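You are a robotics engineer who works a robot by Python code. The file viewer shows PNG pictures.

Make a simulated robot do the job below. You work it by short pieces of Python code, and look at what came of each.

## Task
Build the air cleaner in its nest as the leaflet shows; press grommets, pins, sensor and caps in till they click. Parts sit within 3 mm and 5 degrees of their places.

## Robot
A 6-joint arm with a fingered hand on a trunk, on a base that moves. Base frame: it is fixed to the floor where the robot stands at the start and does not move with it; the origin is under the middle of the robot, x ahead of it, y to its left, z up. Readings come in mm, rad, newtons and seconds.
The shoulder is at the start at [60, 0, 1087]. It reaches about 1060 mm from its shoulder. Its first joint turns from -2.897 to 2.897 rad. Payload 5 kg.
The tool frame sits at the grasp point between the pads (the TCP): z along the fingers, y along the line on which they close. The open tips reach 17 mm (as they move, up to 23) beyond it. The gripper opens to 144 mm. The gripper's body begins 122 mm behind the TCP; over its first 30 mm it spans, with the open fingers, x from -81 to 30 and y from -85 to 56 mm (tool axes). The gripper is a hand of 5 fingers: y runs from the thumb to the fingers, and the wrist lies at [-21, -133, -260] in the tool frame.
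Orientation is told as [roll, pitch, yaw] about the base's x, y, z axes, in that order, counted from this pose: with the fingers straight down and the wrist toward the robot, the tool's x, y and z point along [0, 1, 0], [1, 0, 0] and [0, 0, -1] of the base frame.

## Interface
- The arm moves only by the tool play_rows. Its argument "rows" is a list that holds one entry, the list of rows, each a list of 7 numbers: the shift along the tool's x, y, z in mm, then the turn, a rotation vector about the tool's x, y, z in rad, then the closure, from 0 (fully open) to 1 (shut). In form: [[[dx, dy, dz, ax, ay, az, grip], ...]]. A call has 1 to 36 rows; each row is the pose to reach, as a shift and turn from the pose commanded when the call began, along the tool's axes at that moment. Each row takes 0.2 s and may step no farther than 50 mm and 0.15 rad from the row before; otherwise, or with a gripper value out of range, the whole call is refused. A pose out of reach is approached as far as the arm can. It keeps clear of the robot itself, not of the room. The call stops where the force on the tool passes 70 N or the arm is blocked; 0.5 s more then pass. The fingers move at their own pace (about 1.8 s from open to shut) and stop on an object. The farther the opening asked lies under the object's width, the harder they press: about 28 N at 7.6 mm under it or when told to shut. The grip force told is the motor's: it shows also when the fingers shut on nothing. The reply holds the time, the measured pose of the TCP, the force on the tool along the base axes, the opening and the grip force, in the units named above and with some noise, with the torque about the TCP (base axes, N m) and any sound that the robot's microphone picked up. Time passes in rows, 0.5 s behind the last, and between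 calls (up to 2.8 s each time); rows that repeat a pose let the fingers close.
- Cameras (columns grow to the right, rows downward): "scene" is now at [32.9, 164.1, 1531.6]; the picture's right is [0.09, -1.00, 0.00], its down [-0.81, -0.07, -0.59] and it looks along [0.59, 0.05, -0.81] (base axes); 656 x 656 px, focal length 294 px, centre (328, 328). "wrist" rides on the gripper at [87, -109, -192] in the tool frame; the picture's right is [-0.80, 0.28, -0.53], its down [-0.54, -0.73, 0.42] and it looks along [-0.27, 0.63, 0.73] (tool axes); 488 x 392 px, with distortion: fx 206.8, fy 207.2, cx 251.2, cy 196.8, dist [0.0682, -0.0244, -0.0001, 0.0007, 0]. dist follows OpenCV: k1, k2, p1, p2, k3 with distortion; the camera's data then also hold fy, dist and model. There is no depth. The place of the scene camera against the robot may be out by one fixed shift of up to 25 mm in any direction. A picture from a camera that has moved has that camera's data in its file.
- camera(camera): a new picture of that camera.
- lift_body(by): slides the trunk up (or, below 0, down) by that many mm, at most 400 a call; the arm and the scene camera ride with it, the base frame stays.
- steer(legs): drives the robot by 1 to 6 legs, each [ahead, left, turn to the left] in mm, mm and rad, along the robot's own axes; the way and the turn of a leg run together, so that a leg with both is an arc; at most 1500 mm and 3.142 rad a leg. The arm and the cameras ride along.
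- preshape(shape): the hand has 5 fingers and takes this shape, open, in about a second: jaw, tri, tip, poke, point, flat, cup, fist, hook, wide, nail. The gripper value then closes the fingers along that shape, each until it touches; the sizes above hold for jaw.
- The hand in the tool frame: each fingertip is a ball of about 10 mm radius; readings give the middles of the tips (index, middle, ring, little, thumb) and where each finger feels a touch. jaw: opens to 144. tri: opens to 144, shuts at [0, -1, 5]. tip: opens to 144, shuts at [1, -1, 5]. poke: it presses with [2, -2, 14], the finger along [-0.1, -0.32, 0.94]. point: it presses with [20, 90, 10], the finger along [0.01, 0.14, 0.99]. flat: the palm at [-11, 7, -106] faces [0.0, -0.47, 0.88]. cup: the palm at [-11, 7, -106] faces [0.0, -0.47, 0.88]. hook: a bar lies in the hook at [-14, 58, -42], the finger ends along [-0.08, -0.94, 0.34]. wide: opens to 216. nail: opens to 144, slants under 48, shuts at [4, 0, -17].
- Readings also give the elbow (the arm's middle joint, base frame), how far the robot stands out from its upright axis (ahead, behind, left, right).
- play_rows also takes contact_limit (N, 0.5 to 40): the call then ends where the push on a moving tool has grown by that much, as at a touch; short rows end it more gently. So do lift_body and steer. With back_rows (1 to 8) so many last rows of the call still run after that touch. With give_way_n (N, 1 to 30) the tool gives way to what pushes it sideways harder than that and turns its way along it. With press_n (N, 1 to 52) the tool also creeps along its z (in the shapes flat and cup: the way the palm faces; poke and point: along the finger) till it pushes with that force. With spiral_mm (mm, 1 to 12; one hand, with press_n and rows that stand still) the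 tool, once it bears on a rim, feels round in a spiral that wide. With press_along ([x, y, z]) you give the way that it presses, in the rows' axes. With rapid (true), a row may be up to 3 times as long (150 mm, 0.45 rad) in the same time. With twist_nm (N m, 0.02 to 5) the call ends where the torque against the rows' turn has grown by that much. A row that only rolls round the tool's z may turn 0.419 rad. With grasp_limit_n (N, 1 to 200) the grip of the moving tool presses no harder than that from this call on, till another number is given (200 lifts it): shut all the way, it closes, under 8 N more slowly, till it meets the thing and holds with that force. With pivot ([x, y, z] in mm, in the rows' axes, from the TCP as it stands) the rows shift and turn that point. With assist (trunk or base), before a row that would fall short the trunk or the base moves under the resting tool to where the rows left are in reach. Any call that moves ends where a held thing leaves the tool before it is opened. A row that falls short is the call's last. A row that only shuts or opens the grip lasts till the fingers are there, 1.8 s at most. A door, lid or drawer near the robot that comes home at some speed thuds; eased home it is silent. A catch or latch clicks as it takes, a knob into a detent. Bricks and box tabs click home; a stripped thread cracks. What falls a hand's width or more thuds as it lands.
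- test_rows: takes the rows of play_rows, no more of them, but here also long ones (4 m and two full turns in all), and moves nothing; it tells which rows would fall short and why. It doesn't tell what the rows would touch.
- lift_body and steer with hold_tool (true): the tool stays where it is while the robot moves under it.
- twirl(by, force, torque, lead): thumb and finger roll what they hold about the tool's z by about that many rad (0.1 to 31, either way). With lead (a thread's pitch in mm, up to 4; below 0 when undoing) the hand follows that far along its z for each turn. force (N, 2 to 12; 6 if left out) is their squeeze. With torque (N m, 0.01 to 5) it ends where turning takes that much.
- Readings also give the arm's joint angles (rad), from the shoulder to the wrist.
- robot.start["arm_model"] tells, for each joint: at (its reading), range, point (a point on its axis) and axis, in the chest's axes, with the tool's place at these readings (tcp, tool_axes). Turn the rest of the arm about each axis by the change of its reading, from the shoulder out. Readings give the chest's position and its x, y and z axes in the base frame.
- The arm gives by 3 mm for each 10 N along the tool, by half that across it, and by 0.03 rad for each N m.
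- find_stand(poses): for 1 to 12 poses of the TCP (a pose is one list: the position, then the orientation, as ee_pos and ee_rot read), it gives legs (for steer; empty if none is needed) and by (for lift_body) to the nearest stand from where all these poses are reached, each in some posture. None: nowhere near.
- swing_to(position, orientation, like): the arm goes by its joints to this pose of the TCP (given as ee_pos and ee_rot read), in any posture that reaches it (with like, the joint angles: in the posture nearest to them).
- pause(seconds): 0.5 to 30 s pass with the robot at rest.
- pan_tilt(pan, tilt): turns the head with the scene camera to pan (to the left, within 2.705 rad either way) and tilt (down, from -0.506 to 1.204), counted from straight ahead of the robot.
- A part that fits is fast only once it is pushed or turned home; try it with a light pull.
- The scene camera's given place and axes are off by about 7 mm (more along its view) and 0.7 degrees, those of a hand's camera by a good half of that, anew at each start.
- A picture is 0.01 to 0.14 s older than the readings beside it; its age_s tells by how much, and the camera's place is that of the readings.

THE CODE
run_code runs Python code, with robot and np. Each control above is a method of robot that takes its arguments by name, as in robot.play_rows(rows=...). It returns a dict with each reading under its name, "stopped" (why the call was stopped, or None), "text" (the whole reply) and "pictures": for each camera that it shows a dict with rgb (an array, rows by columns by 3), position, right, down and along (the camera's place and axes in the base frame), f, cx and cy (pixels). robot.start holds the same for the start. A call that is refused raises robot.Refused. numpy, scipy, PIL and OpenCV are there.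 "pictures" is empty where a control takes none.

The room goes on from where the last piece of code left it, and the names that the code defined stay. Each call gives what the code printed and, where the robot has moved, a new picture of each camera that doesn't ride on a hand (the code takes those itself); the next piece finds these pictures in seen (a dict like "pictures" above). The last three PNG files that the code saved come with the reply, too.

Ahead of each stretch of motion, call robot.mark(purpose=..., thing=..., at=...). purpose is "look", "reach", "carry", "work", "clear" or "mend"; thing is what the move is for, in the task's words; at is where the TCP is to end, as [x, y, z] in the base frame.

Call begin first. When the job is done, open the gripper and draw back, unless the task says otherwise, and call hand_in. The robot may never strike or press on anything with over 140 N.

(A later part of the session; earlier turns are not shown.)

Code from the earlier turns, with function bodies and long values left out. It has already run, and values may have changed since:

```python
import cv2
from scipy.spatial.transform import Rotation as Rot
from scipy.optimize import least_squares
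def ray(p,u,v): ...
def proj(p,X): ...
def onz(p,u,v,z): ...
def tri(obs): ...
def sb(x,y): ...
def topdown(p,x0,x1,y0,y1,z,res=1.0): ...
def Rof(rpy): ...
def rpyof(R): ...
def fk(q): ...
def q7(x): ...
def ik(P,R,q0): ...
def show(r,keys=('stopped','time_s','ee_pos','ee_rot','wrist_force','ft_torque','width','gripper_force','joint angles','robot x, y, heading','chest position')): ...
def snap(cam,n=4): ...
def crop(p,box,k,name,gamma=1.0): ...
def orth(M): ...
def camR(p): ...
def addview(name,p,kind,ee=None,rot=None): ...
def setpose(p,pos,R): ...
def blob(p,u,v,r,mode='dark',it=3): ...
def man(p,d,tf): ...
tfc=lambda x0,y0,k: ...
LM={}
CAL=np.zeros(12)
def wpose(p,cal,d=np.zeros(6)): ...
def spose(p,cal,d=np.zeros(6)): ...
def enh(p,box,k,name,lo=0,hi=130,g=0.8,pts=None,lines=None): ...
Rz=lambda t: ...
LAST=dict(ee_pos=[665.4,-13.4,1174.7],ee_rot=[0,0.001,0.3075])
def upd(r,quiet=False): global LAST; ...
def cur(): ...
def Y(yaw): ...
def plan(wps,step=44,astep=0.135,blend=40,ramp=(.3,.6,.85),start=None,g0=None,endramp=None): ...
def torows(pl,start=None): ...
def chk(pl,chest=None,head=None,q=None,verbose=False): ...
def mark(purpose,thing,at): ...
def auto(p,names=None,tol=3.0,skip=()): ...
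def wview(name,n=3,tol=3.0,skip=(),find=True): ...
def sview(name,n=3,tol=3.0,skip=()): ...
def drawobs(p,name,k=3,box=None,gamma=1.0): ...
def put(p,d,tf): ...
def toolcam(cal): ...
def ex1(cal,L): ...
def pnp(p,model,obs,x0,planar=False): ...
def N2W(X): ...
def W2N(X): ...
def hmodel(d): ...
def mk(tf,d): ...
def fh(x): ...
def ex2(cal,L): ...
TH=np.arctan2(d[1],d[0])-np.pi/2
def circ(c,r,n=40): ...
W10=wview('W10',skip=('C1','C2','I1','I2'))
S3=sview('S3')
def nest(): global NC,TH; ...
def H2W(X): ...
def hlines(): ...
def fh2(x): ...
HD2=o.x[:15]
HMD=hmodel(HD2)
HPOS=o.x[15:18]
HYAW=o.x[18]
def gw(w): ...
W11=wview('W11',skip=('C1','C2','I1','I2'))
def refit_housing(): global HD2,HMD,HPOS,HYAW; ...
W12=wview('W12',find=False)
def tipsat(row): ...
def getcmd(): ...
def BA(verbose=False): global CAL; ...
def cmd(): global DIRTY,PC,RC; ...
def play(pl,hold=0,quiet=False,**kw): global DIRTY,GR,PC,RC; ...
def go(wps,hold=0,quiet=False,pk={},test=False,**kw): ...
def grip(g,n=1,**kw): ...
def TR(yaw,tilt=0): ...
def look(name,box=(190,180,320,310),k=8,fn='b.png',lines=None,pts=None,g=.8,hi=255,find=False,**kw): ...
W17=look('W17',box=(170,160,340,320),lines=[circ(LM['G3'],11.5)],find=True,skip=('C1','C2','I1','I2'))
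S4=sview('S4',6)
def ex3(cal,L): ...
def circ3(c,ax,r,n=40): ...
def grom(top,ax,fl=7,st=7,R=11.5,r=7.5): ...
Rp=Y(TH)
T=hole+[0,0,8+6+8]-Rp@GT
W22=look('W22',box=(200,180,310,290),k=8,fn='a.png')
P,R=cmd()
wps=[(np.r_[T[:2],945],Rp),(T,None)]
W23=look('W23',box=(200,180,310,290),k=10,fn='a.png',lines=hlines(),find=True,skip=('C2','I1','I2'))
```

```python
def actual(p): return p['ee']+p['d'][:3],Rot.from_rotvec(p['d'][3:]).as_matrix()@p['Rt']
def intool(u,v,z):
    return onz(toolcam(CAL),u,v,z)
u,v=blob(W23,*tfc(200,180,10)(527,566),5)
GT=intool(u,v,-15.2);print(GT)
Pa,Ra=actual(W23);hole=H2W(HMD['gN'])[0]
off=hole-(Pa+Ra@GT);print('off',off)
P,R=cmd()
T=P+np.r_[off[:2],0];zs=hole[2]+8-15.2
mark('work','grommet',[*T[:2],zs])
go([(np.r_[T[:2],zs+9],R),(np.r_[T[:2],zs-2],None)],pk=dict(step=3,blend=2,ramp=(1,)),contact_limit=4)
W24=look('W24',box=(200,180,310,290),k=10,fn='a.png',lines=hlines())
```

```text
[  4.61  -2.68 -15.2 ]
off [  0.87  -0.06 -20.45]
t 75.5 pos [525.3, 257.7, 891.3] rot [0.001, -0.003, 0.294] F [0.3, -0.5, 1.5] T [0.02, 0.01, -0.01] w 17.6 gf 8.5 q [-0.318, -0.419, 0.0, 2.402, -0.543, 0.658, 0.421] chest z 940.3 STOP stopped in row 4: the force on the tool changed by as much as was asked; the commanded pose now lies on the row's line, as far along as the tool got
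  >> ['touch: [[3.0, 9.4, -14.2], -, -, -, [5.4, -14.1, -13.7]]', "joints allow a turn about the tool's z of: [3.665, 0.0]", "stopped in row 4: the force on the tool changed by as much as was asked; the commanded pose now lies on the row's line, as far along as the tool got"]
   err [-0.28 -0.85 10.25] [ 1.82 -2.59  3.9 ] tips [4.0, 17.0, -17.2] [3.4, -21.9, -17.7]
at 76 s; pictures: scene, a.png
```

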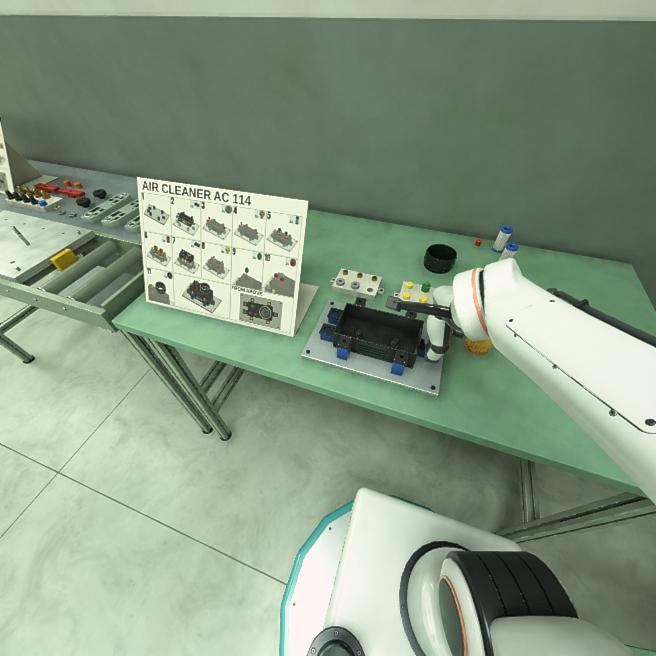

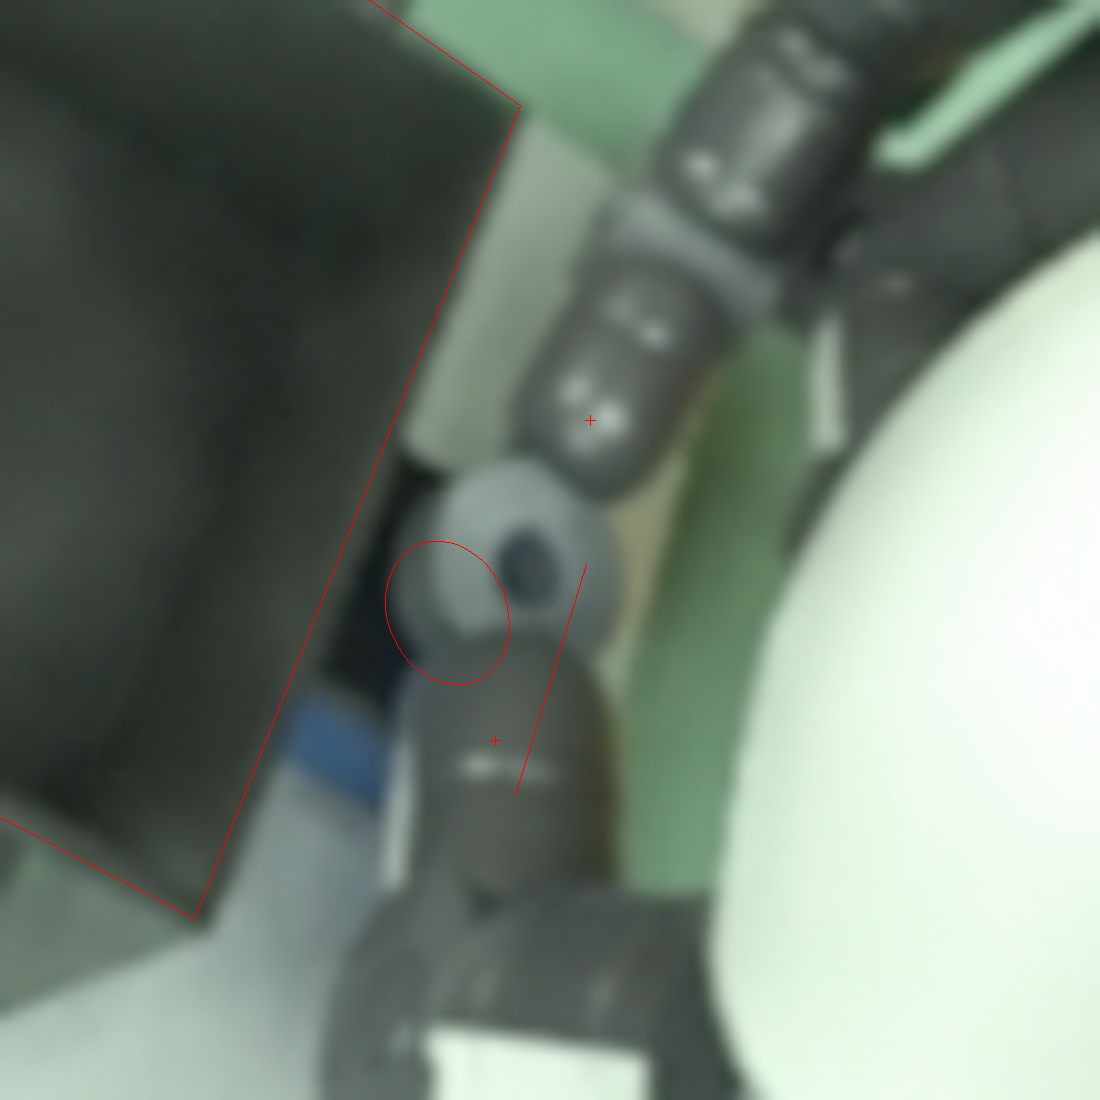

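```python
SKIP=['C2','I1','I2']
def occl(p):
    # drop marks that fall on or near the hand
    for n in list(p['obs']):
        u,v=p['obs'][n]
        if cv2.pointPolygonTest(HANDPOLY,(float(u),float(v)),True)>-4: p['obs'].pop(n)
HANDPOLY=np.array([(250,222),(258,203),(285,166),(312,141),(335,134),(488,188),(488,392),(440,350),(366,262),(292,319),(232,296),(232,270),(240,240)],np.float32)
def fitview(p,sig=5,verbose=True,extra=None):
    ks=[n for n in p['obs'] if n in LM];X=[LM[n] for n in ks];U=[p['obs'][n] for n in ks];sg=[.2 if n[0] in 'NH' else (.3 if n[0] in 'PCG' else .6) for n in ks]
    if extra:
        for x_,u_ in extra: X.append(x_);U.append(u_);sg.append(.5)
    X=np.array(X);U=np.array(U);sg=np.array(sg)[:,None]
    def f(d):
        setpose(p,*wpose(p,CAL,d));return np.r_[d/np.r_[[.3*sig]*3,[.0009*sig**.5]*3],((proj(p,X)-U)/sg).ravel() if len(X) else []]
    o=least_squares(f,np.zeros(6),loss='soft_l1',f_scale=2,x_scale=[1,1,1,.003,.003,.003]);e=f(o.x)[6:].reshape(-1,2)*sg if len(X) else np.zeros((1,2));p['d']=o.x;p['sig']=sig
    if verbose: print(p['name'],ks,'d',o.x[:3],o.x[3:]*1000,'rms %.2f'%np.sqrt(np.mean(e**2)),'bad',[k for k,q in zip(ks,e) if np.abs(q).max()>.8],'actual-cmd',actual(p)[0]-cmd()[0])
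    for k,q in zip(ks,e):
        if np.abs(q).max()>1: p['obs'].pop(k)
    return actual(p)
auto(W24,skip=SKIP+['H1L','G1']);occl(W24)
Pa,Ra=fitview(W24)
def tl(p,L):
    Pa,Ra=actual(p);return [l@Ra.T+Pa for l in L]
u,v=blob(W24,*tfc(200,180,10)(530,566),5);GT=intool(u,v,-15.2);print(GT,'off',hole-(Pa+Ra@GT))
L=tl(W24,grom(GT,[0,0,1],8,7,11,7.5))
enh(W24,(225,210,275,260),20,'a.png',hi=170,g=.8,lines=L+[circ(hole,8)])
enh(W24,(225,210,275,260),20,'b.png',hi=170,g=.8)
enh(W22,(225,210,275,260),20,'c.png',hi=220,g=1,lines=[l@W22['Rt'].T+W22['ee'] for l in grom(GT,[0,0,1],8,7,11,7.5)])
```

```text
W24 ['NFL', 'NNR', 'H1R', 'H2L', 'P1', 'P2', 'P3', 'P4', 'B1', 'B2', 'B3', 'G2'] d [ 0.49  0.8  -0.45] [-0.52 -0.66 -0.4 ] rms 0.18 bad [] actual-cmd [ 0.24 -0.35 -0.75]
[  4.63  -2.83 -15.2 ] off [  0.25  -0.52 -15.79]
at 76 s; pictures: scene, a.png, b.png, c.png
```

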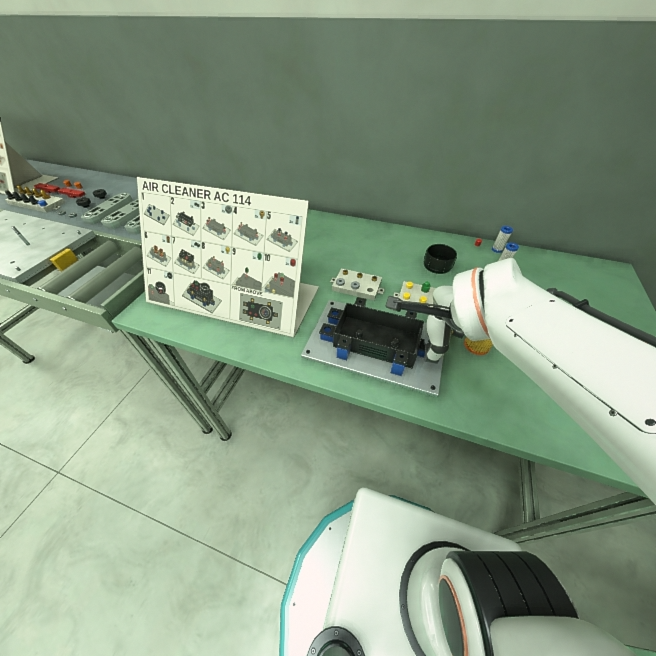

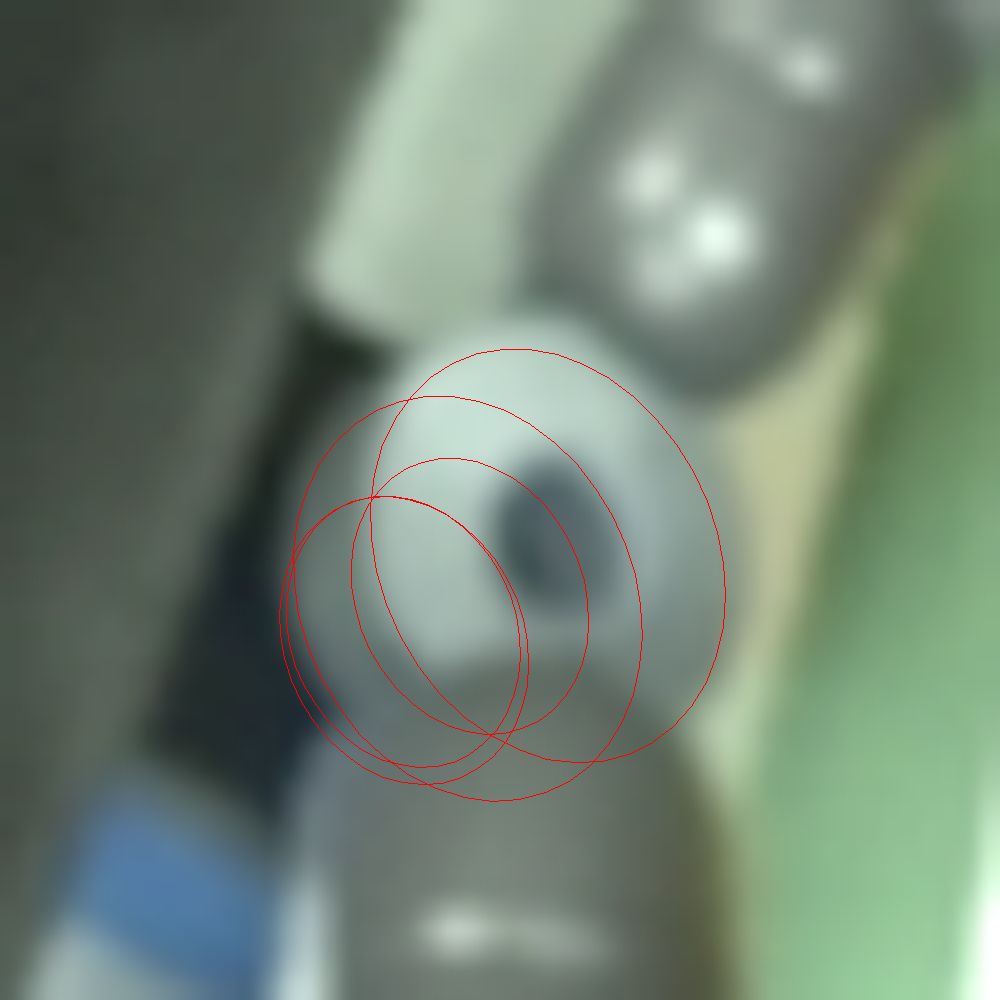

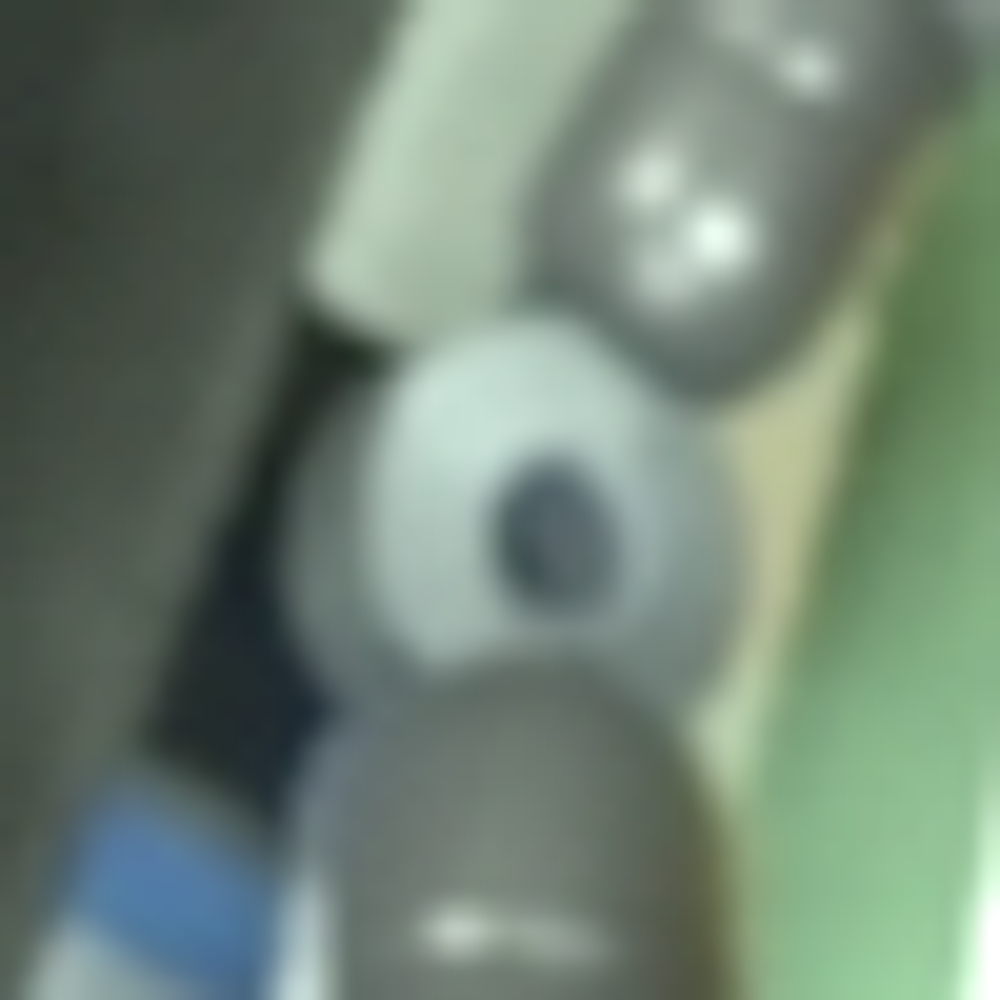

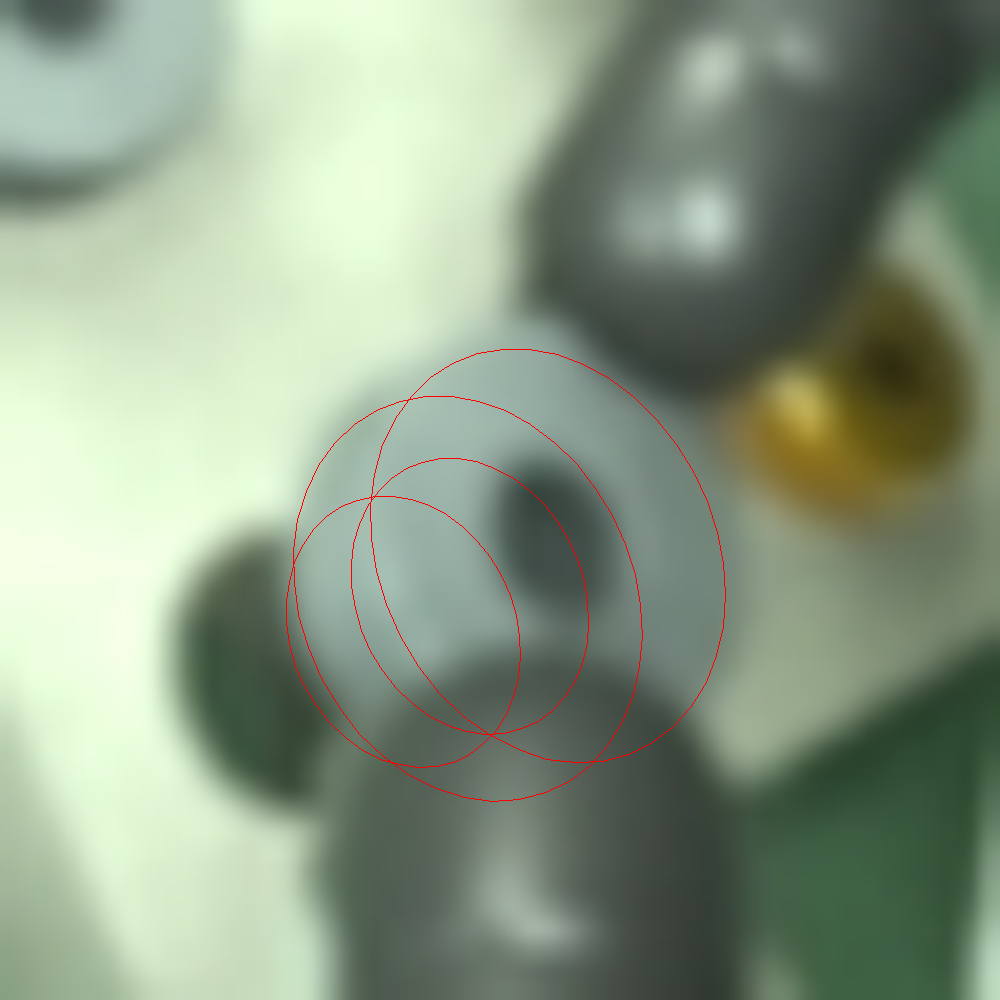

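```python
GT=intool(*tfc(225,210,20)(556,536),-15.2);off=hole-(Pa+Ra@GT);print(GT,off)
P,R=cmd();T=P+np.r_[off[:2],0.3]
play([(T,R,1.0)],quiet=True,grasp_limit_n=12)
play([(T,R,1.0)]*6,press_n=12,spiral_mm=2)
W25=look('W25',box=(200,180,310,290),k=10,fn='a.png',lines=hlines())
```

```text
[  4.68  -1.91 -15.2 ] [ -0.61  -0.83 -15.79]
t 93.1 pos [526.9, 257.9, 890.0] rot [0.002, -0.008, 0.283] F [-0.5, 1.0, 5.0] T [0.04, -0.05, 0.02] w 13.8 gf 11.7 q [-0.319, -0.415, 0.0, 2.403, -0.557, 0.653, 0.442] chest z 940.4  
  >> ['mean force: [-0.7, -0.51, 5.13]', 'touch: [[3.8, 9.0, -14.5], -, -, -, [3.0, -13.4, -7.7]]', "joints allow a turn about the tool's z of: [3.665, 0.0]", 'the tool went since the first touch: [2.0, 0.6, -0.7]']
   err [ 1.95 -0.11 -1.89] [ 4.16 -7.24 -7.19] tips [5.3, 14.8, -15.9] [3.8, -21.3, -17.8]
at 93 s; pictures: scene, a.png
```

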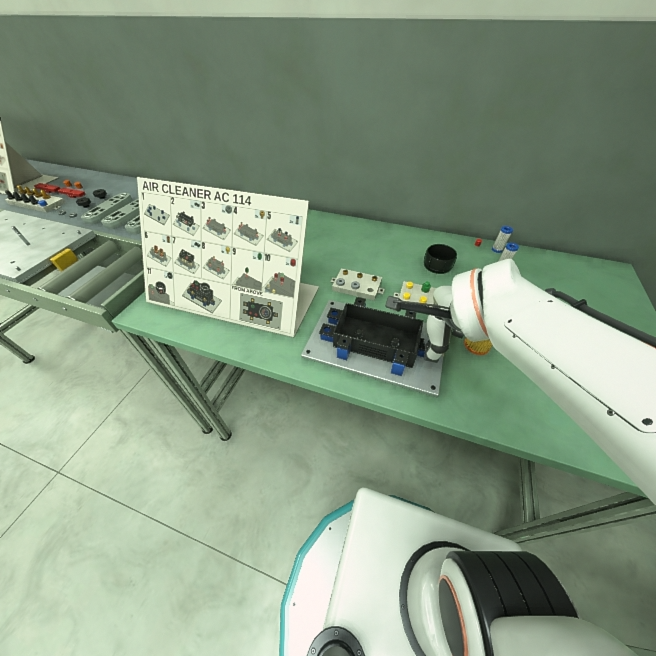

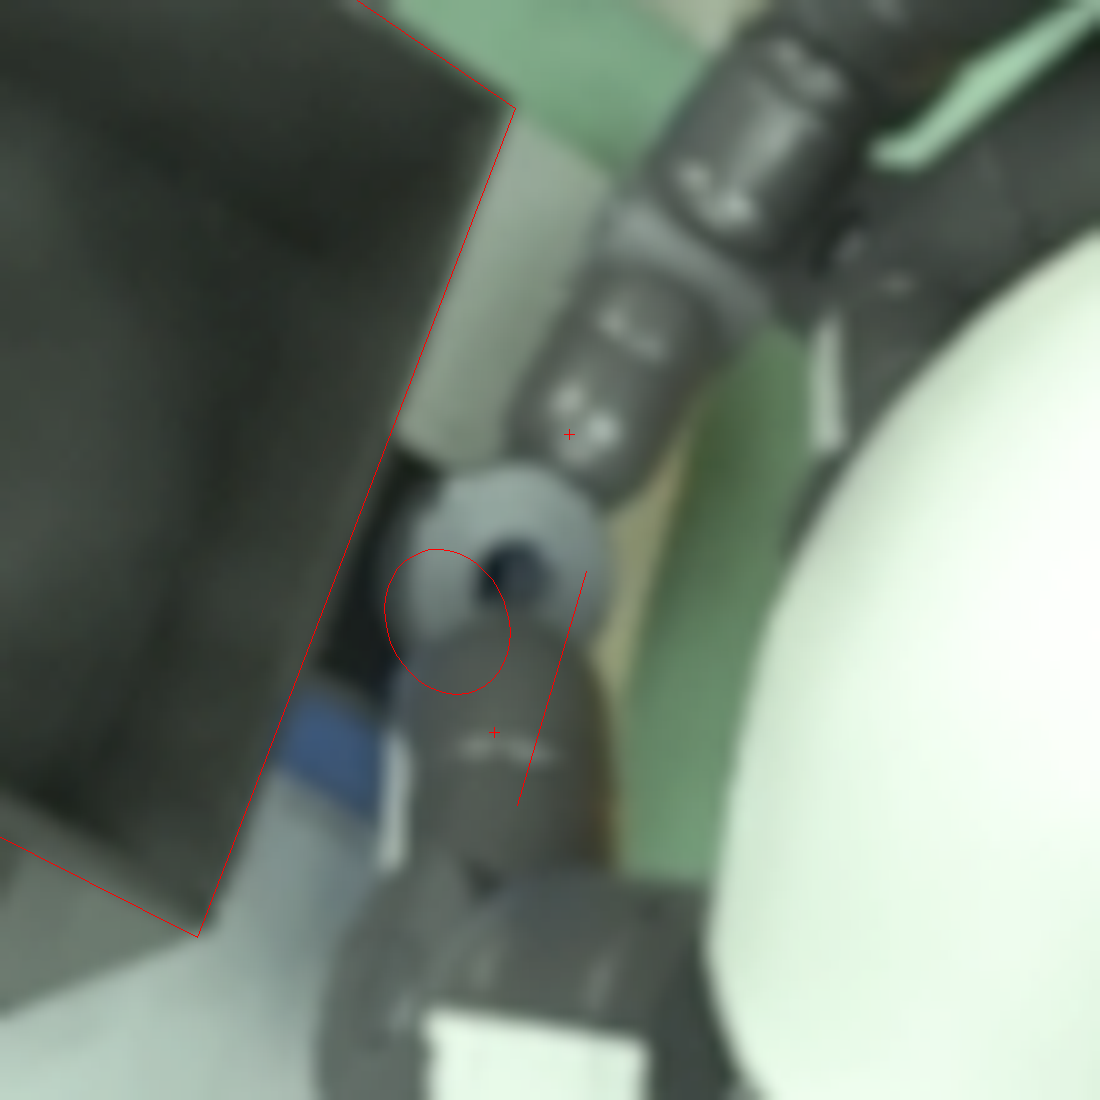

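```python
W25['rgb']=snap('wrist',8)['rgb']
auto(W25,skip=SKIP+['H1L','G1']);occl(W25);Pa,Ra=fitview(W25)
enh(W25,(225,210,275,260),20,'a.png',hi=150,g=.8)
S6=sview('S6',8)
enh(S6,(405,305,455,365),18,'b.png',hi=200,g=.8,lines=[circ(hole,8)])
print(Pa,Ra.T@(hole-Pa))
```

```text
W25 ['NFL', 'NNR', 'H1R', 'H2L', 'P1', 'P2', 'P3', 'P4', 'B1', 'B2', 'B3', 'G2'] d [ 0.35  0.64 -0.03] [-1.   -0.13  1.73] rms 0.18 bad [] actual-cmd [-0.24  1.81  2.67]
S6 ['NFL', 'NNL', 'NNR', 'H1L', 'H1R', 'H2L', 'H2R', 'P1', 'P2', 'P4', 'B1', 'B2', 'B3', 'C2', 'I1', 'I2', 'G1', 'G2']
[527.25 258.54 889.97] [ 4.4  -4.23 -0.31]
at 93 s; pictures: scene, a.png, b.png
```

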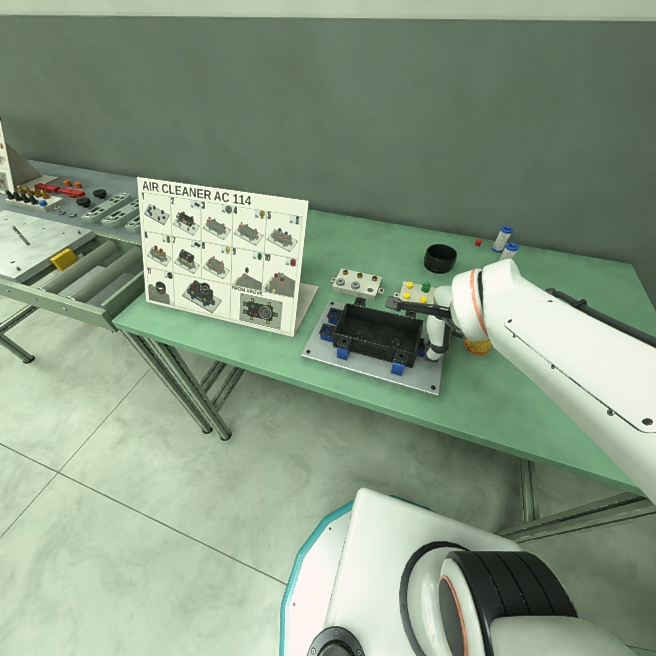

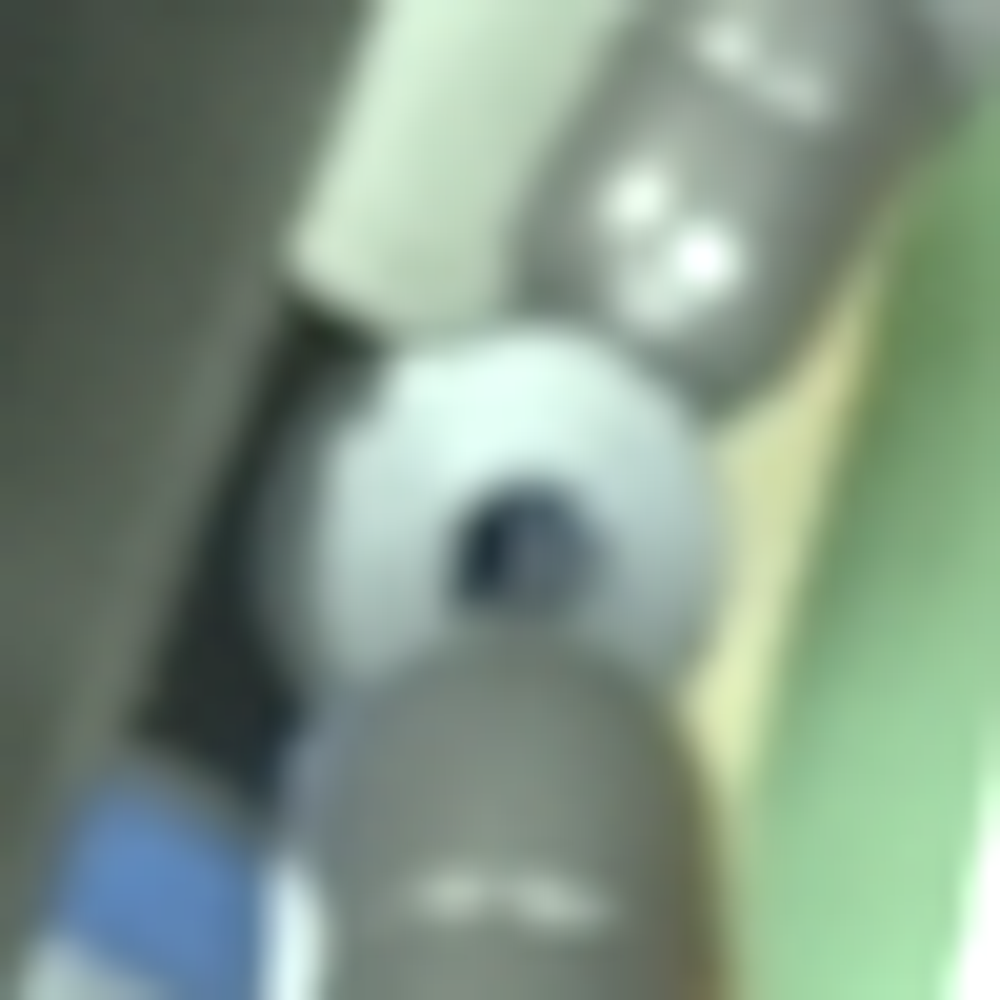

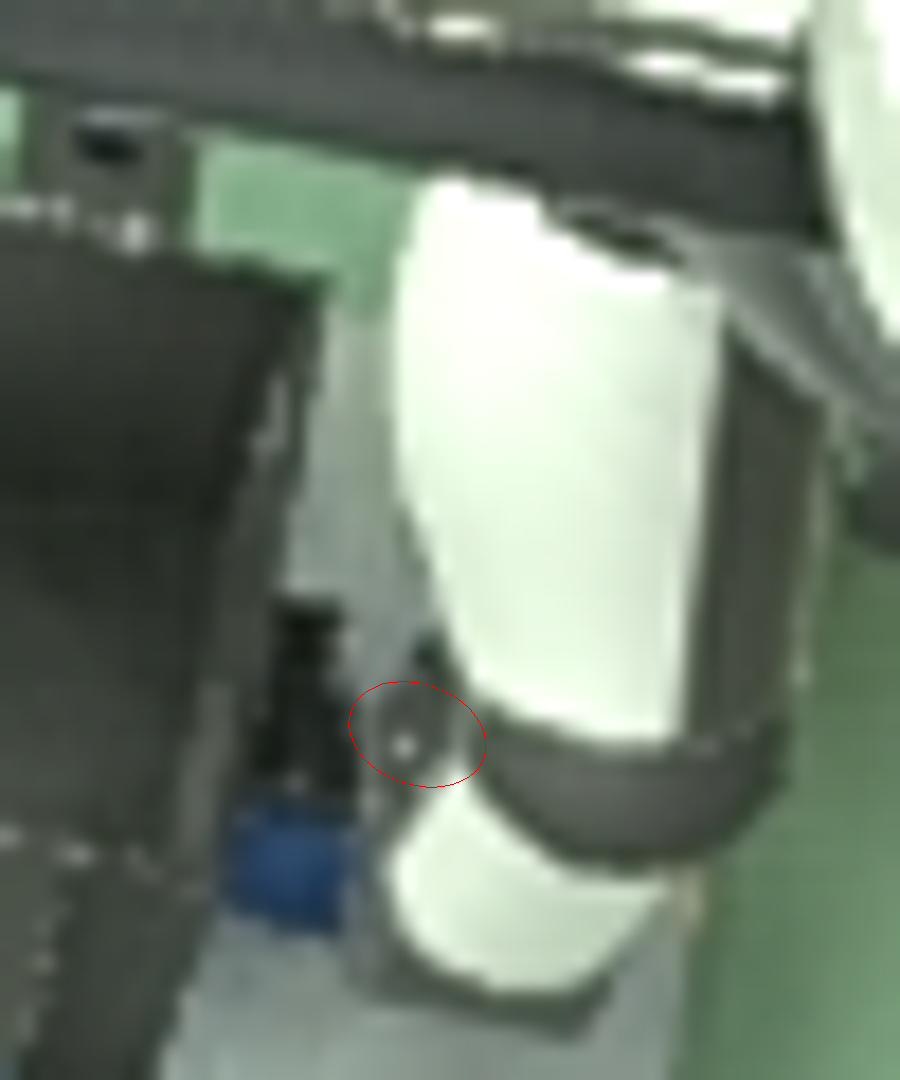

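```python
TC=toolcam(CAL)
def dcurve(uv,pts):
    a=uv[:-1];b=uv[1:];out=[]
    for q in pts:
        t=np.clip(((q-a)*(b-a)).sum(1)/((b-a)**2).sum(1),0,1);out.append(np.linalg.norm(a+t[:,None]*(b-a)-q,axis=1).min())
    return np.array(out)
def fitg(top,low,ctr,tf,zprior):
    top=np.array([tf(*q) for q in top]);low=np.array([tf(*q) for q in low]);ctr=np.array(tf(*ctr))
    def f(x):
        ax=np.array([x[3],x[4],1.]);ax/=np.linalg.norm(ax)
        return np.r_[dcurve(proj(TC,circ3(x[:3],ax+1e-3,x[5],120)),top),dcurve(proj(TC,circ3(x[:3]+8*ax,ax+1e-3,x[5],120)),low),(proj(TC,x[:3])[0]-ctr)*1.5,(x[2]-zprior)/1.]
    o=least_squares(f,[4.5,-2,zprior,0.05,0.05,11.6]);print(o.x,np.round(o.fun,2));return o.x
t=tfc(225,210,20)
x24=fitg([(365,520),(385,410),(450,345),(540,315),(650,385),(720,470),(745,580),(720,690),(400,650)],[(280,570),(305,450),(305,690)],(556,536),t,-15.5)
x25=fitg([(315,560),(330,450),(400,360),(530,325),(650,385),(722,540),(700,670),(335,680)],[(250,560),(280,440),(280,680)],(528,555),t,-13)
ax=np.r_[x25[3:5],1];ax/=np.linalg.norm(ax)
print('stem end',x25[:3]+15.5*ax,'hole',Ra.T@(hole-Pa))
enh(W25,(225,210,275,260),20,'a.png',hi=150,g=.8,lines=tl(W25,grom(x25[:3],ax,8,7.5,x25[5],7.5))+[circ(hole,8)])
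```

```text
[  4.66  -2.33 -15.51   0.02  -0.    12.07] [ 0.19  0.23  0.46  0.3   0.3   0.14  0.07  0.06  0.07  0.08  0.07  0.62  0.09  0.38 -0.01]
[  5.11  -2.66 -13.     0.02   0.28  12.2 ] [ 0.15  0.16  0.1   0.1   0.17  0.05  0.09  0.33  0.01  0.03  0.09 -0.37  0.09  0.  ]
stem end [5.47 1.47 1.93] hole [ 4.4  -4.23 -0.31]
at 93 s; pictures: a.png
```

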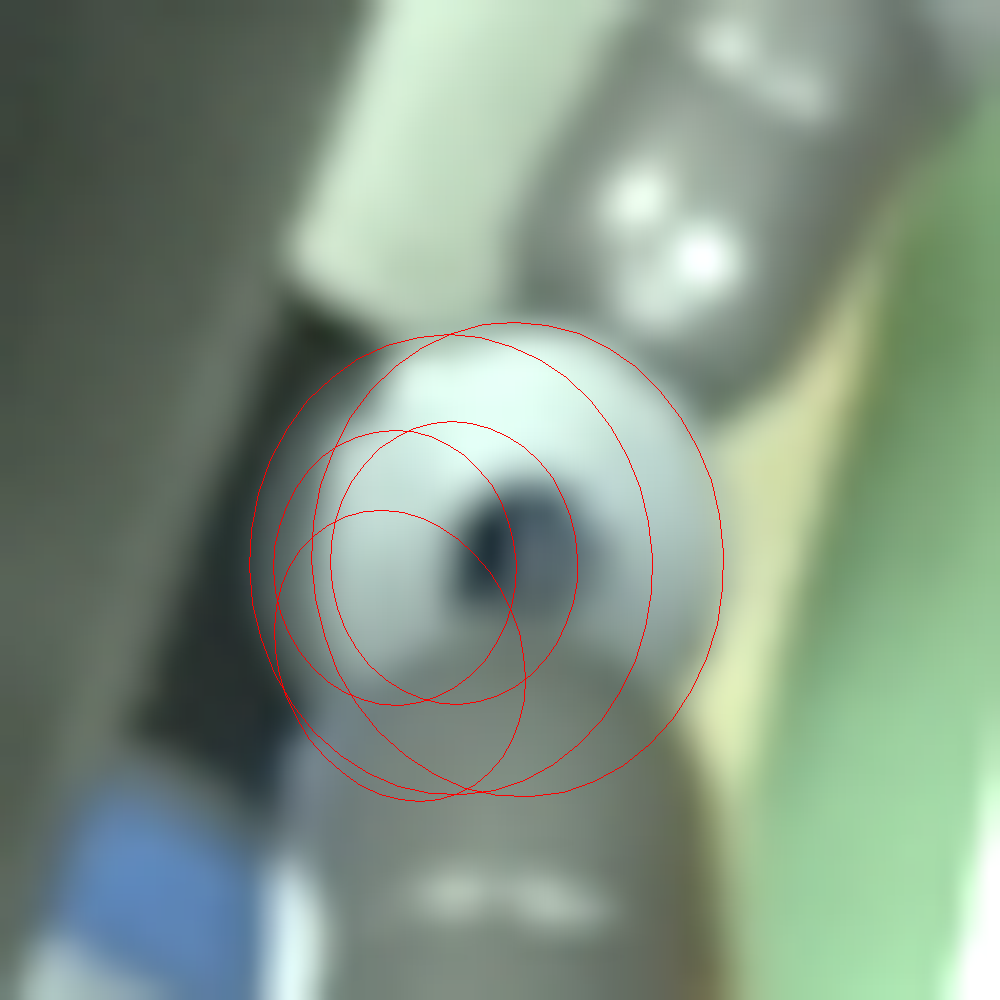

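```python
from scipy.ndimage import map_coordinates,gaussian_filter
def rect_edges(x0,x1,y0,y1,z,sides='xXyY'):
    E={'x':([x0,y0,z],[x0,y1,z],[-1,0,0]),'X':([x1,y0,z],[x1,y1,z],[1,0,0]),'y':([x0,y0,z],[x1,y0,z],[0,-1,0]),'Y':([x0,y1,z],[x1,y1,z],[0,1,0])}
    return [tuple(np.array(v,float) for v in E[s_]) for s_ in sides]
def hedges():
    L,Wd,px,py,ea,eb,ey,gx,gy,gz,gex,gey,sx,sz,H=HD2
    E=rect_edges(-L,L,-Wd,Wd,0)
    for s_ in (1,-1):
        x0,x1=sorted((s_*ea,s_*eb))
        E+=rect_edges(x0,x1,Wd+3,ey,0,'xXY')+rect_edges(x0,x1,-ey,-Wd-3,0,'xXy')
        E+=rect_edges(L+3,gex,s_*gy-gey,s_*gy+gey,gz,'XyY')
    E+=rect_edges(-gex,-L-3,-gey,gey,gz,'xyY')
    return E
def edgeobs(p,E,pos,yaw,rng=3,thr=45,inset=2.5,sil=True):
    g=gaussian_filter(p['rgb'].astype(float).mean(2),.5);H,W=g.shape;out=[];Rm=Rz(yaw)
    for a_,b_,n_ in E:
        ln=np.linalg.norm(b_-a_)
        for s_ in np.arange(inset,ln-inset+.01,3.):
            m=a_+(b_-a_)*s_/ln;X=Rm@m+pos
            if sil and np.dot(Rm@n_,p['position']-X)>0: continue
            if np.dot(X-p['position'],p['along'])<60: continue
            uv=proj(p,[X,X+Rm@(b_-a_)/ln,X+Rm@n_]);q=uv[0]
            if not(6<q[0]<W-7 and 6<q[1]<H-7): continue
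            if p['kind']=='w' and cv2.pointPolygonTest(HANDPOLY,(float(q[0]),float(q[1])),True)>-5: continue
            t=uv[1]-q;t/=np.linalg.norm(t);n=np.array([-t[1],t[0]]);n*=np.sign(n@(uv[2]-q))
            ss=np.arange(-rng-1.5,rng+1.51,.25);v=map_coordinates(g,[q[1]+ss*n[1],q[0]+ss*n[0]],order=1)
            lo_,hi_=v[:3].mean(),v[-3:].mean()
            if hi_-lo_<thr or lo_>110: continue
            d=np.gradient(v);i=np.argmax(d)
            if i<4 or i>len(ss)-5: continue
            w=np.clip(d[max(0,i-6):i+7],0,None);sc=(w*ss[max(0,i-6):i+7]).sum()/w.sum()
            out.append((m,q+sc*n,n))
    return out
def edgefit(ps,E,pos,yaw,fitz=False,rng=3,verbose=True,**kw):
    x=np.r_[pos,yaw,0.]
    for it in range(2):
        O=[(p,edgeobs(p,E,x[:3],x[3],rng=rng if it==0 else 2,**kw)) for p in ps];O=[(p,np.array([o[0] for o in ob]),np.array([o[1] for o in ob]),np.array([o[2] for o in ob])) for p,ob in O if ob]
        def f(y): return np.r_[np.concatenate([((proj(p,M@Rz(y[3]).T+y[:3])-Q)*N).sum(1)+y[4] for p,M,Q,N in O])/.3,(y[:3]-pos)/[3,3,3 if fitz else .02],(y[3]-yaw)/.03,y[4]/.1]
        o=least_squares(f,x,loss='cauchy',x_scale=[1,1,1,.01,1]);x=o.x
    sd=np.sqrt(np.diag(np.linalg.inv(o.jac.T@o.jac)))
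    if verbose: print('edgefit n',[len(q[1]) for q in O],'nest',W2N(x[:3]),'yaw %.1f'%((x[3]-TH-np.pi/2)*1000),'bias %.2f'%x[4],'med %.2f'%(np.median(np.abs(o.fun))*.3),'sd',sd[:3])
    return x[:3],x[3]
print('was',W2N(HPOS))
for p_ in (W10,W11,W12,W17,W23,W24,W25,S3,S4,S6):
    print(p_['name'],end=' ');edgefit([p_],hedges(),HPOS,HYAW)
edgefit([W10,W11,W12,W17,W23,W24,S3,S4],hedges(),HPOS,HYAW,fitz=True);
```

```text
was [ -0.56  -0.35 911.3 ]
W10 edgefit n [108] nest [ -1.21  -0.33 911.3 ] yaw -1.5 bias 0.36 med 0.13 sd [0.21 0.13 0.02]
W11 edgefit n [41] nest [ -0.61  -0.11 911.3 ] yaw -1.1 bias 0.34 med 0.11 sd [0.26 0.08 0.02]
W12 edgefit n [43] nest [ -0.48  -0.12 911.3 ] yaw -0.5 bias 0.45 med 0.13 sd [0.27 0.06 0.02]
W17 edgefit n [39] nest [ -0.4   -0.23 911.3 ] yaw -0.9 bias 0.36 med 0.12 sd [0.3  0.08 0.02]
W23 edgefit n [121] nest [ -0.87  -0.45 911.3 ] yaw -0.2 bias 0.41 med 0.14 sd [0.11 0.07 0.02]
W24 edgefit n [121] nest [ -0.83  -0.58 911.3 ] yaw 3.6 bias 0.43 med 0.16 sd [0.11 0.07 0.02]
W25 edgefit n [120] nest [ -0.47   0.39 911.3 ] yaw 13.6 bias 0.41 med 0.13 sd [0.11 0.07 0.02]
S3 edgefit n [116] nest [ -1.06  -0.77 911.3 ] yaw 0.8 bias 0.17 med 0.12 sd [0.22 0.12 0.02]
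S4 edgefit n [142] nest [ -1.32  -0.76 911.3 ] yaw 2.2 bias 0.18 med 0.15 sd [0.24 0.13 0.02]
S6 edgefit n [124] nest [ -1.45  -0.54 911.3 ] yaw 9.1 bias 0.15 med 0.15 sd [0.25 0.17 0.02]
edgefit n [106, 40, 42, 41, 123, 121, 119, 144] nest [ -0.61  -0.37 911.43] yaw -0.3 bias 0.17 med 0.22 sd [0.06 0.04 0.1 ]
at 93 s; pictures: none, as the robot has not moved
```

```python
P,R=cmd();print(P)
mark('mend','grommet',Pa+[-2,-1,2.5])
T=np.r_[Pa[:2]+Ra[:2,:2]@[-0.8,-2.0],Pa[2]+2.8]
play([(np.r_[P[:2],T[2]],R,1.0),(T,R,1.0),(T,R,1.0)])
def vis(name,n=4,skip=(),house=True,sig=5):
    global HPOS,HYAW
    p=wview(name,n,find=False);auto(p,skip=list(SKIP)+list(skip),tol=3.5);occl(p);fitview(p,sig)
    if house: HPOS,HYAW=edgefit([p],hedges(),HPOS,HYAW)
    return p
W26=vis('W26',8,skip=['H1L','G1'])
Pa,Ra=actual(W26);hole=H2W(HMD['gN'])[0];print('hole in tool',Ra.T@(hole-Pa))
enh(W26,(225,210,275,260),20,'a.png',hi=150,g=.8,lines=[circ(hole,8.5)])
```

```text
[527.48 256.73 887.3 ]
t 93.7 pos [525.3, 255.9, 893.1] rot [0.0, -0.004, 0.285] F [0.2, 0.1, 0.3] T [0.02, -0.01, 0.02] w 13.1 gf 11.8 q [-0.321, -0.424, 0.0, 2.4, -0.555, 0.67, 0.433] chest z 940.3  
  >> ['touch: [[4.3, 10.6, -13.5], -, -, -, [1.9, -13.3, -8.6]]', "joints allow a turn about the tool's z of: [3.665, 0.0]"]
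   err [-0.25 -1.31  0.33] [-2.36 -1.16 -2.12] tips [3.8, 15.8, -14.8] [4.0, -19.9, -18.0]
W26 ['NFL', 'NNR', 'H1R', 'H2L', 'P1', 'P2', 'P3', 'P4', 'B1', 'B2', 'B3', 'G2'] d [0.48 1.43 0.  ] [-0.49 -1.34 -0.77] rms 0.16 bad [] actual-cmd [0.23 0.12 0.34]
edgefit n [120] nest [ -0.58  -0.18 911.3 ] yaw 11.1 bias 0.37 med 0.14 sd [0.11 0.07 0.02]
hole in tool [ 5.33 -1.35  2.85]
at 94 s; pictures: scene, a.png
```

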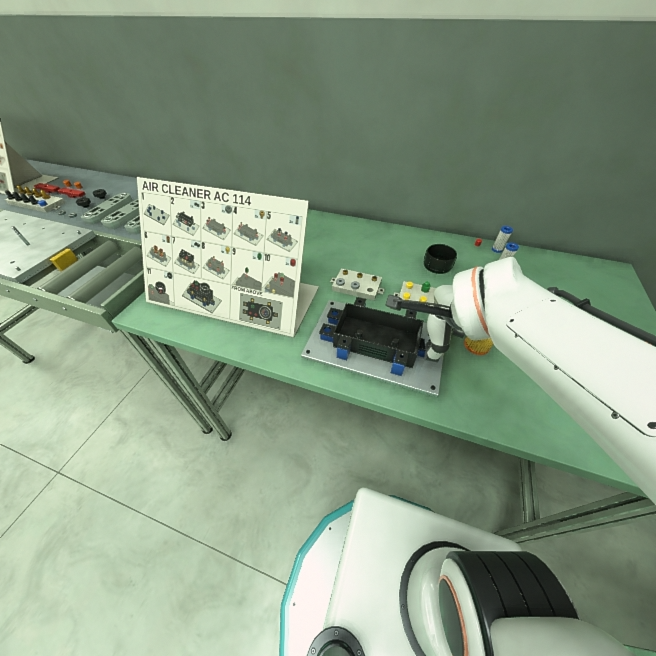

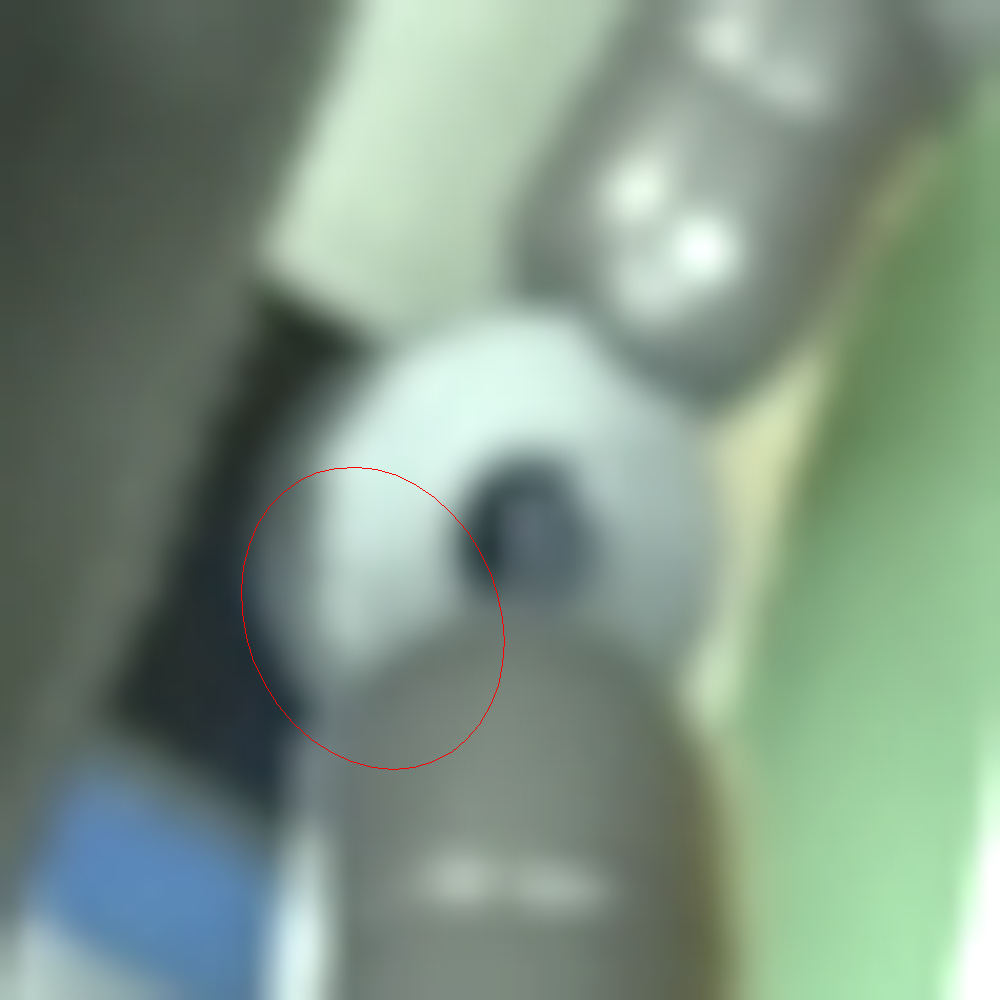

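```python
x26=fitg([(318,540),(330,450),(400,355),(520,305),(650,380),(720,540),(700,650),(330,660)],[(250,560),(278,440),(280,670)],(527,537),t,-14.5)
ax=np.r_[x26[3:5],1];ax/=np.linalg.norm(ax)
end=x26[:3]+15*ax;ht=Ra.T@(hole-Pa);print('stem end',end,'hole',ht)
P,R=cmd();T=P+np.r_[(Ra@(ht-end))[:2],0]
mark('work','grommet',T+[0,0,-6])
play([(T,R,1.0)]*2,quiet=True)
play([(T+[0,0,-z],R,1.0) for z in (1.5,3,4.5,6,7.5,9)],contact_limit=3)
W27=vis('W27',6,skip=['H1L','G1'])
Pa,Ra=actual(W27);hole=H2W(HMD['gN'])[0];print('hole in tool',Ra.T@(hole-Pa))
enh(W27,(225,210,275,260),20,'a.png',hi=150,g=.8,lines=[circ(hole,8.5)])
```

```text
[  6.08  -2.83 -14.5    0.04   0.28  12.01] [ 0.18  0.02  0.15  0.23  0.39  0.03  0.02  0.54  0.04  0.19  0.08 -0.33  0.33  0.  ]
stem end [ 6.63  1.25 -0.07] hole [ 5.33 -1.35  2.85]
t 95.4 pos [524.8, 255.5, 892.8] rot [0.0, -0.004, 0.285] F [-1.1, 1.2, 0.2] T [0.04, 0.05, 0.0] w 13.6 gf 12.1 q [-0.319, -0.429, 0.0, 2.405, -0.553, 0.67, 0.429] chest z 940.4 STOP stopped in row 3: the force on the tool changed by as much as was asked; the commanded pose now lies on the row's line, as far along as the tool got
  >> ['touch: [[3.4, 8.7, -12.6], -, -, -, [2.3, -13.3, -8.5]]', "joints allow a turn about the tool's z of: [3.665, 0.0]", "stopped in row 3: the force on the tool changed by as much as was asked; the commanded pose now lies on the row's line, as far along as the tool got"]
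   err [1.36 0.26 9.03] [-2.36 -1.16 -2.12] tips [3.5, 16.7, -15.2] [2.3, -19.5, -18.5]
W27 ['NFL', 'NNR', 'H1R', 'H2L', 'P1', 'P2', 'P3', 'P4', 'B1', 'B2', 'B3', 'G2'] d [-0.75  0.88  0.01] [-0.44 -0.65  0.2 ] rms 0.19 bad [] actual-cmd [ 1.01  1.06 -0.35]
edgefit n [121] nest [ -0.33  -0.64 911.3 ] yaw 13.5 bias 0.37 med 0.13 sd [0.11 0.07 0.02]
hole in tool [5.31 1.1  2.56]
at 95 s; pictures: scene, a.png
```

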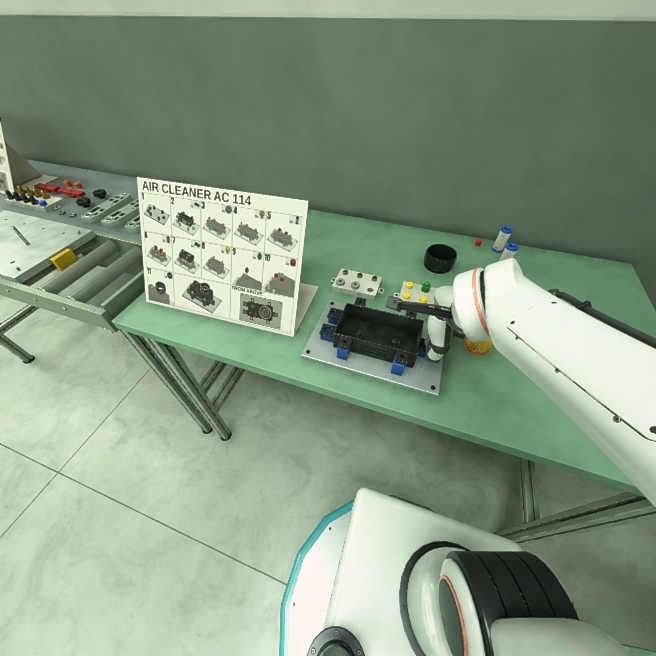

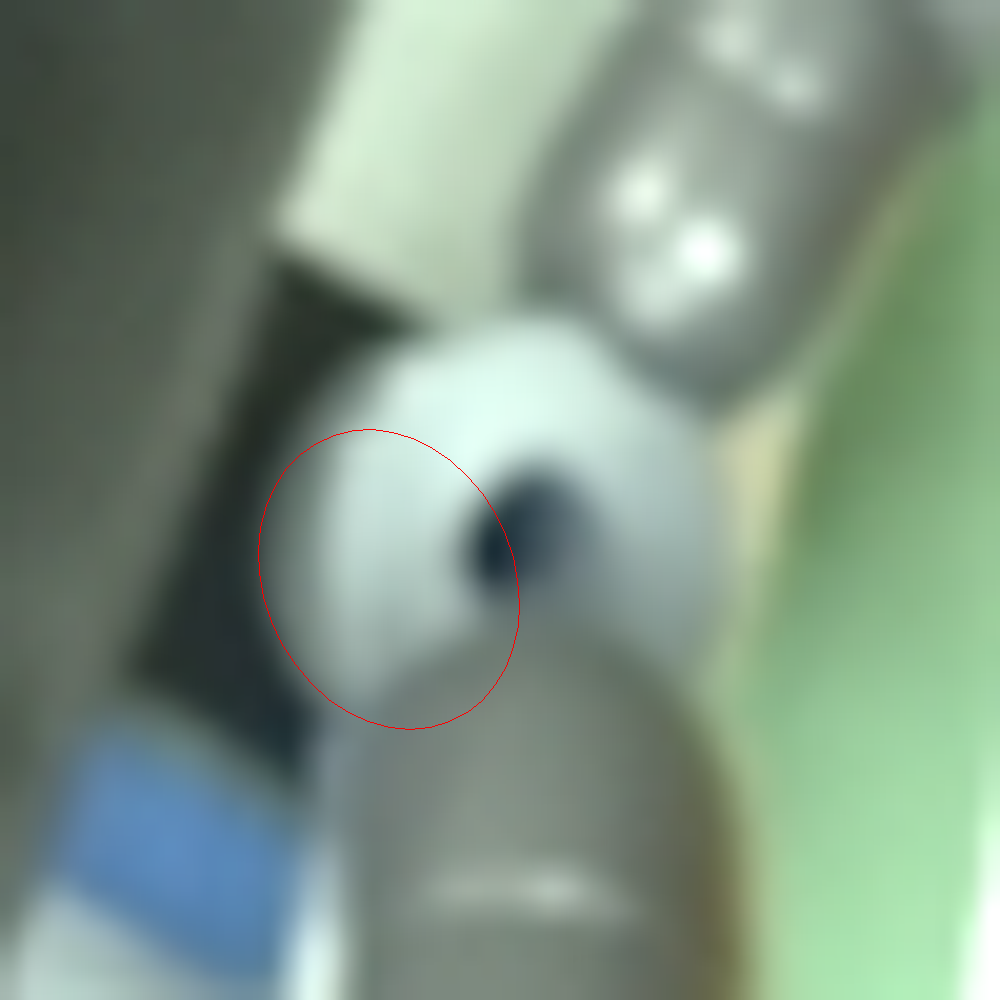

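```python
HP0,HY0=edgefit([W11,W12,W17],hedges(),N2W([-0.6,-0.3,911.3])[0],TH+np.pi/2)
c=Rz(HY0)@HMD['gR']+HP0
enh(W12,(55,212,120,270),18,'a.png',hi=170,g=.8,lines=[circ(c,8),circ(c,9),circ(c-[0,0,4],8)])
top=N2W([159.6,74.6,867.6+12])[0];ax_=Rz(TH)@[0.0,-1,0]
enh(W17,(212,222,248,262),28,'b.png',lo=20,hi=230,g=1,lines=grom(top,ax_,8,6.5,12,8)+[circ(np.r_[LM['G3'][:2],867.6],8.3)])
c2=Rz(HY0)@HMD['gR']+HP0
enh(W23,(25,78,75,112),24,'c.png',hi=170,g=.8,lines=[circ(c2,8)])
```

```text
edgefit n [41, 42, 41] nest [ -0.54  -0.15 911.3 ] yaw -0.9 bias 0.39 med 0.11 sd [0.16 0.04 0.02]
at 95 s; pictures: a.png, b.png, c.png
```

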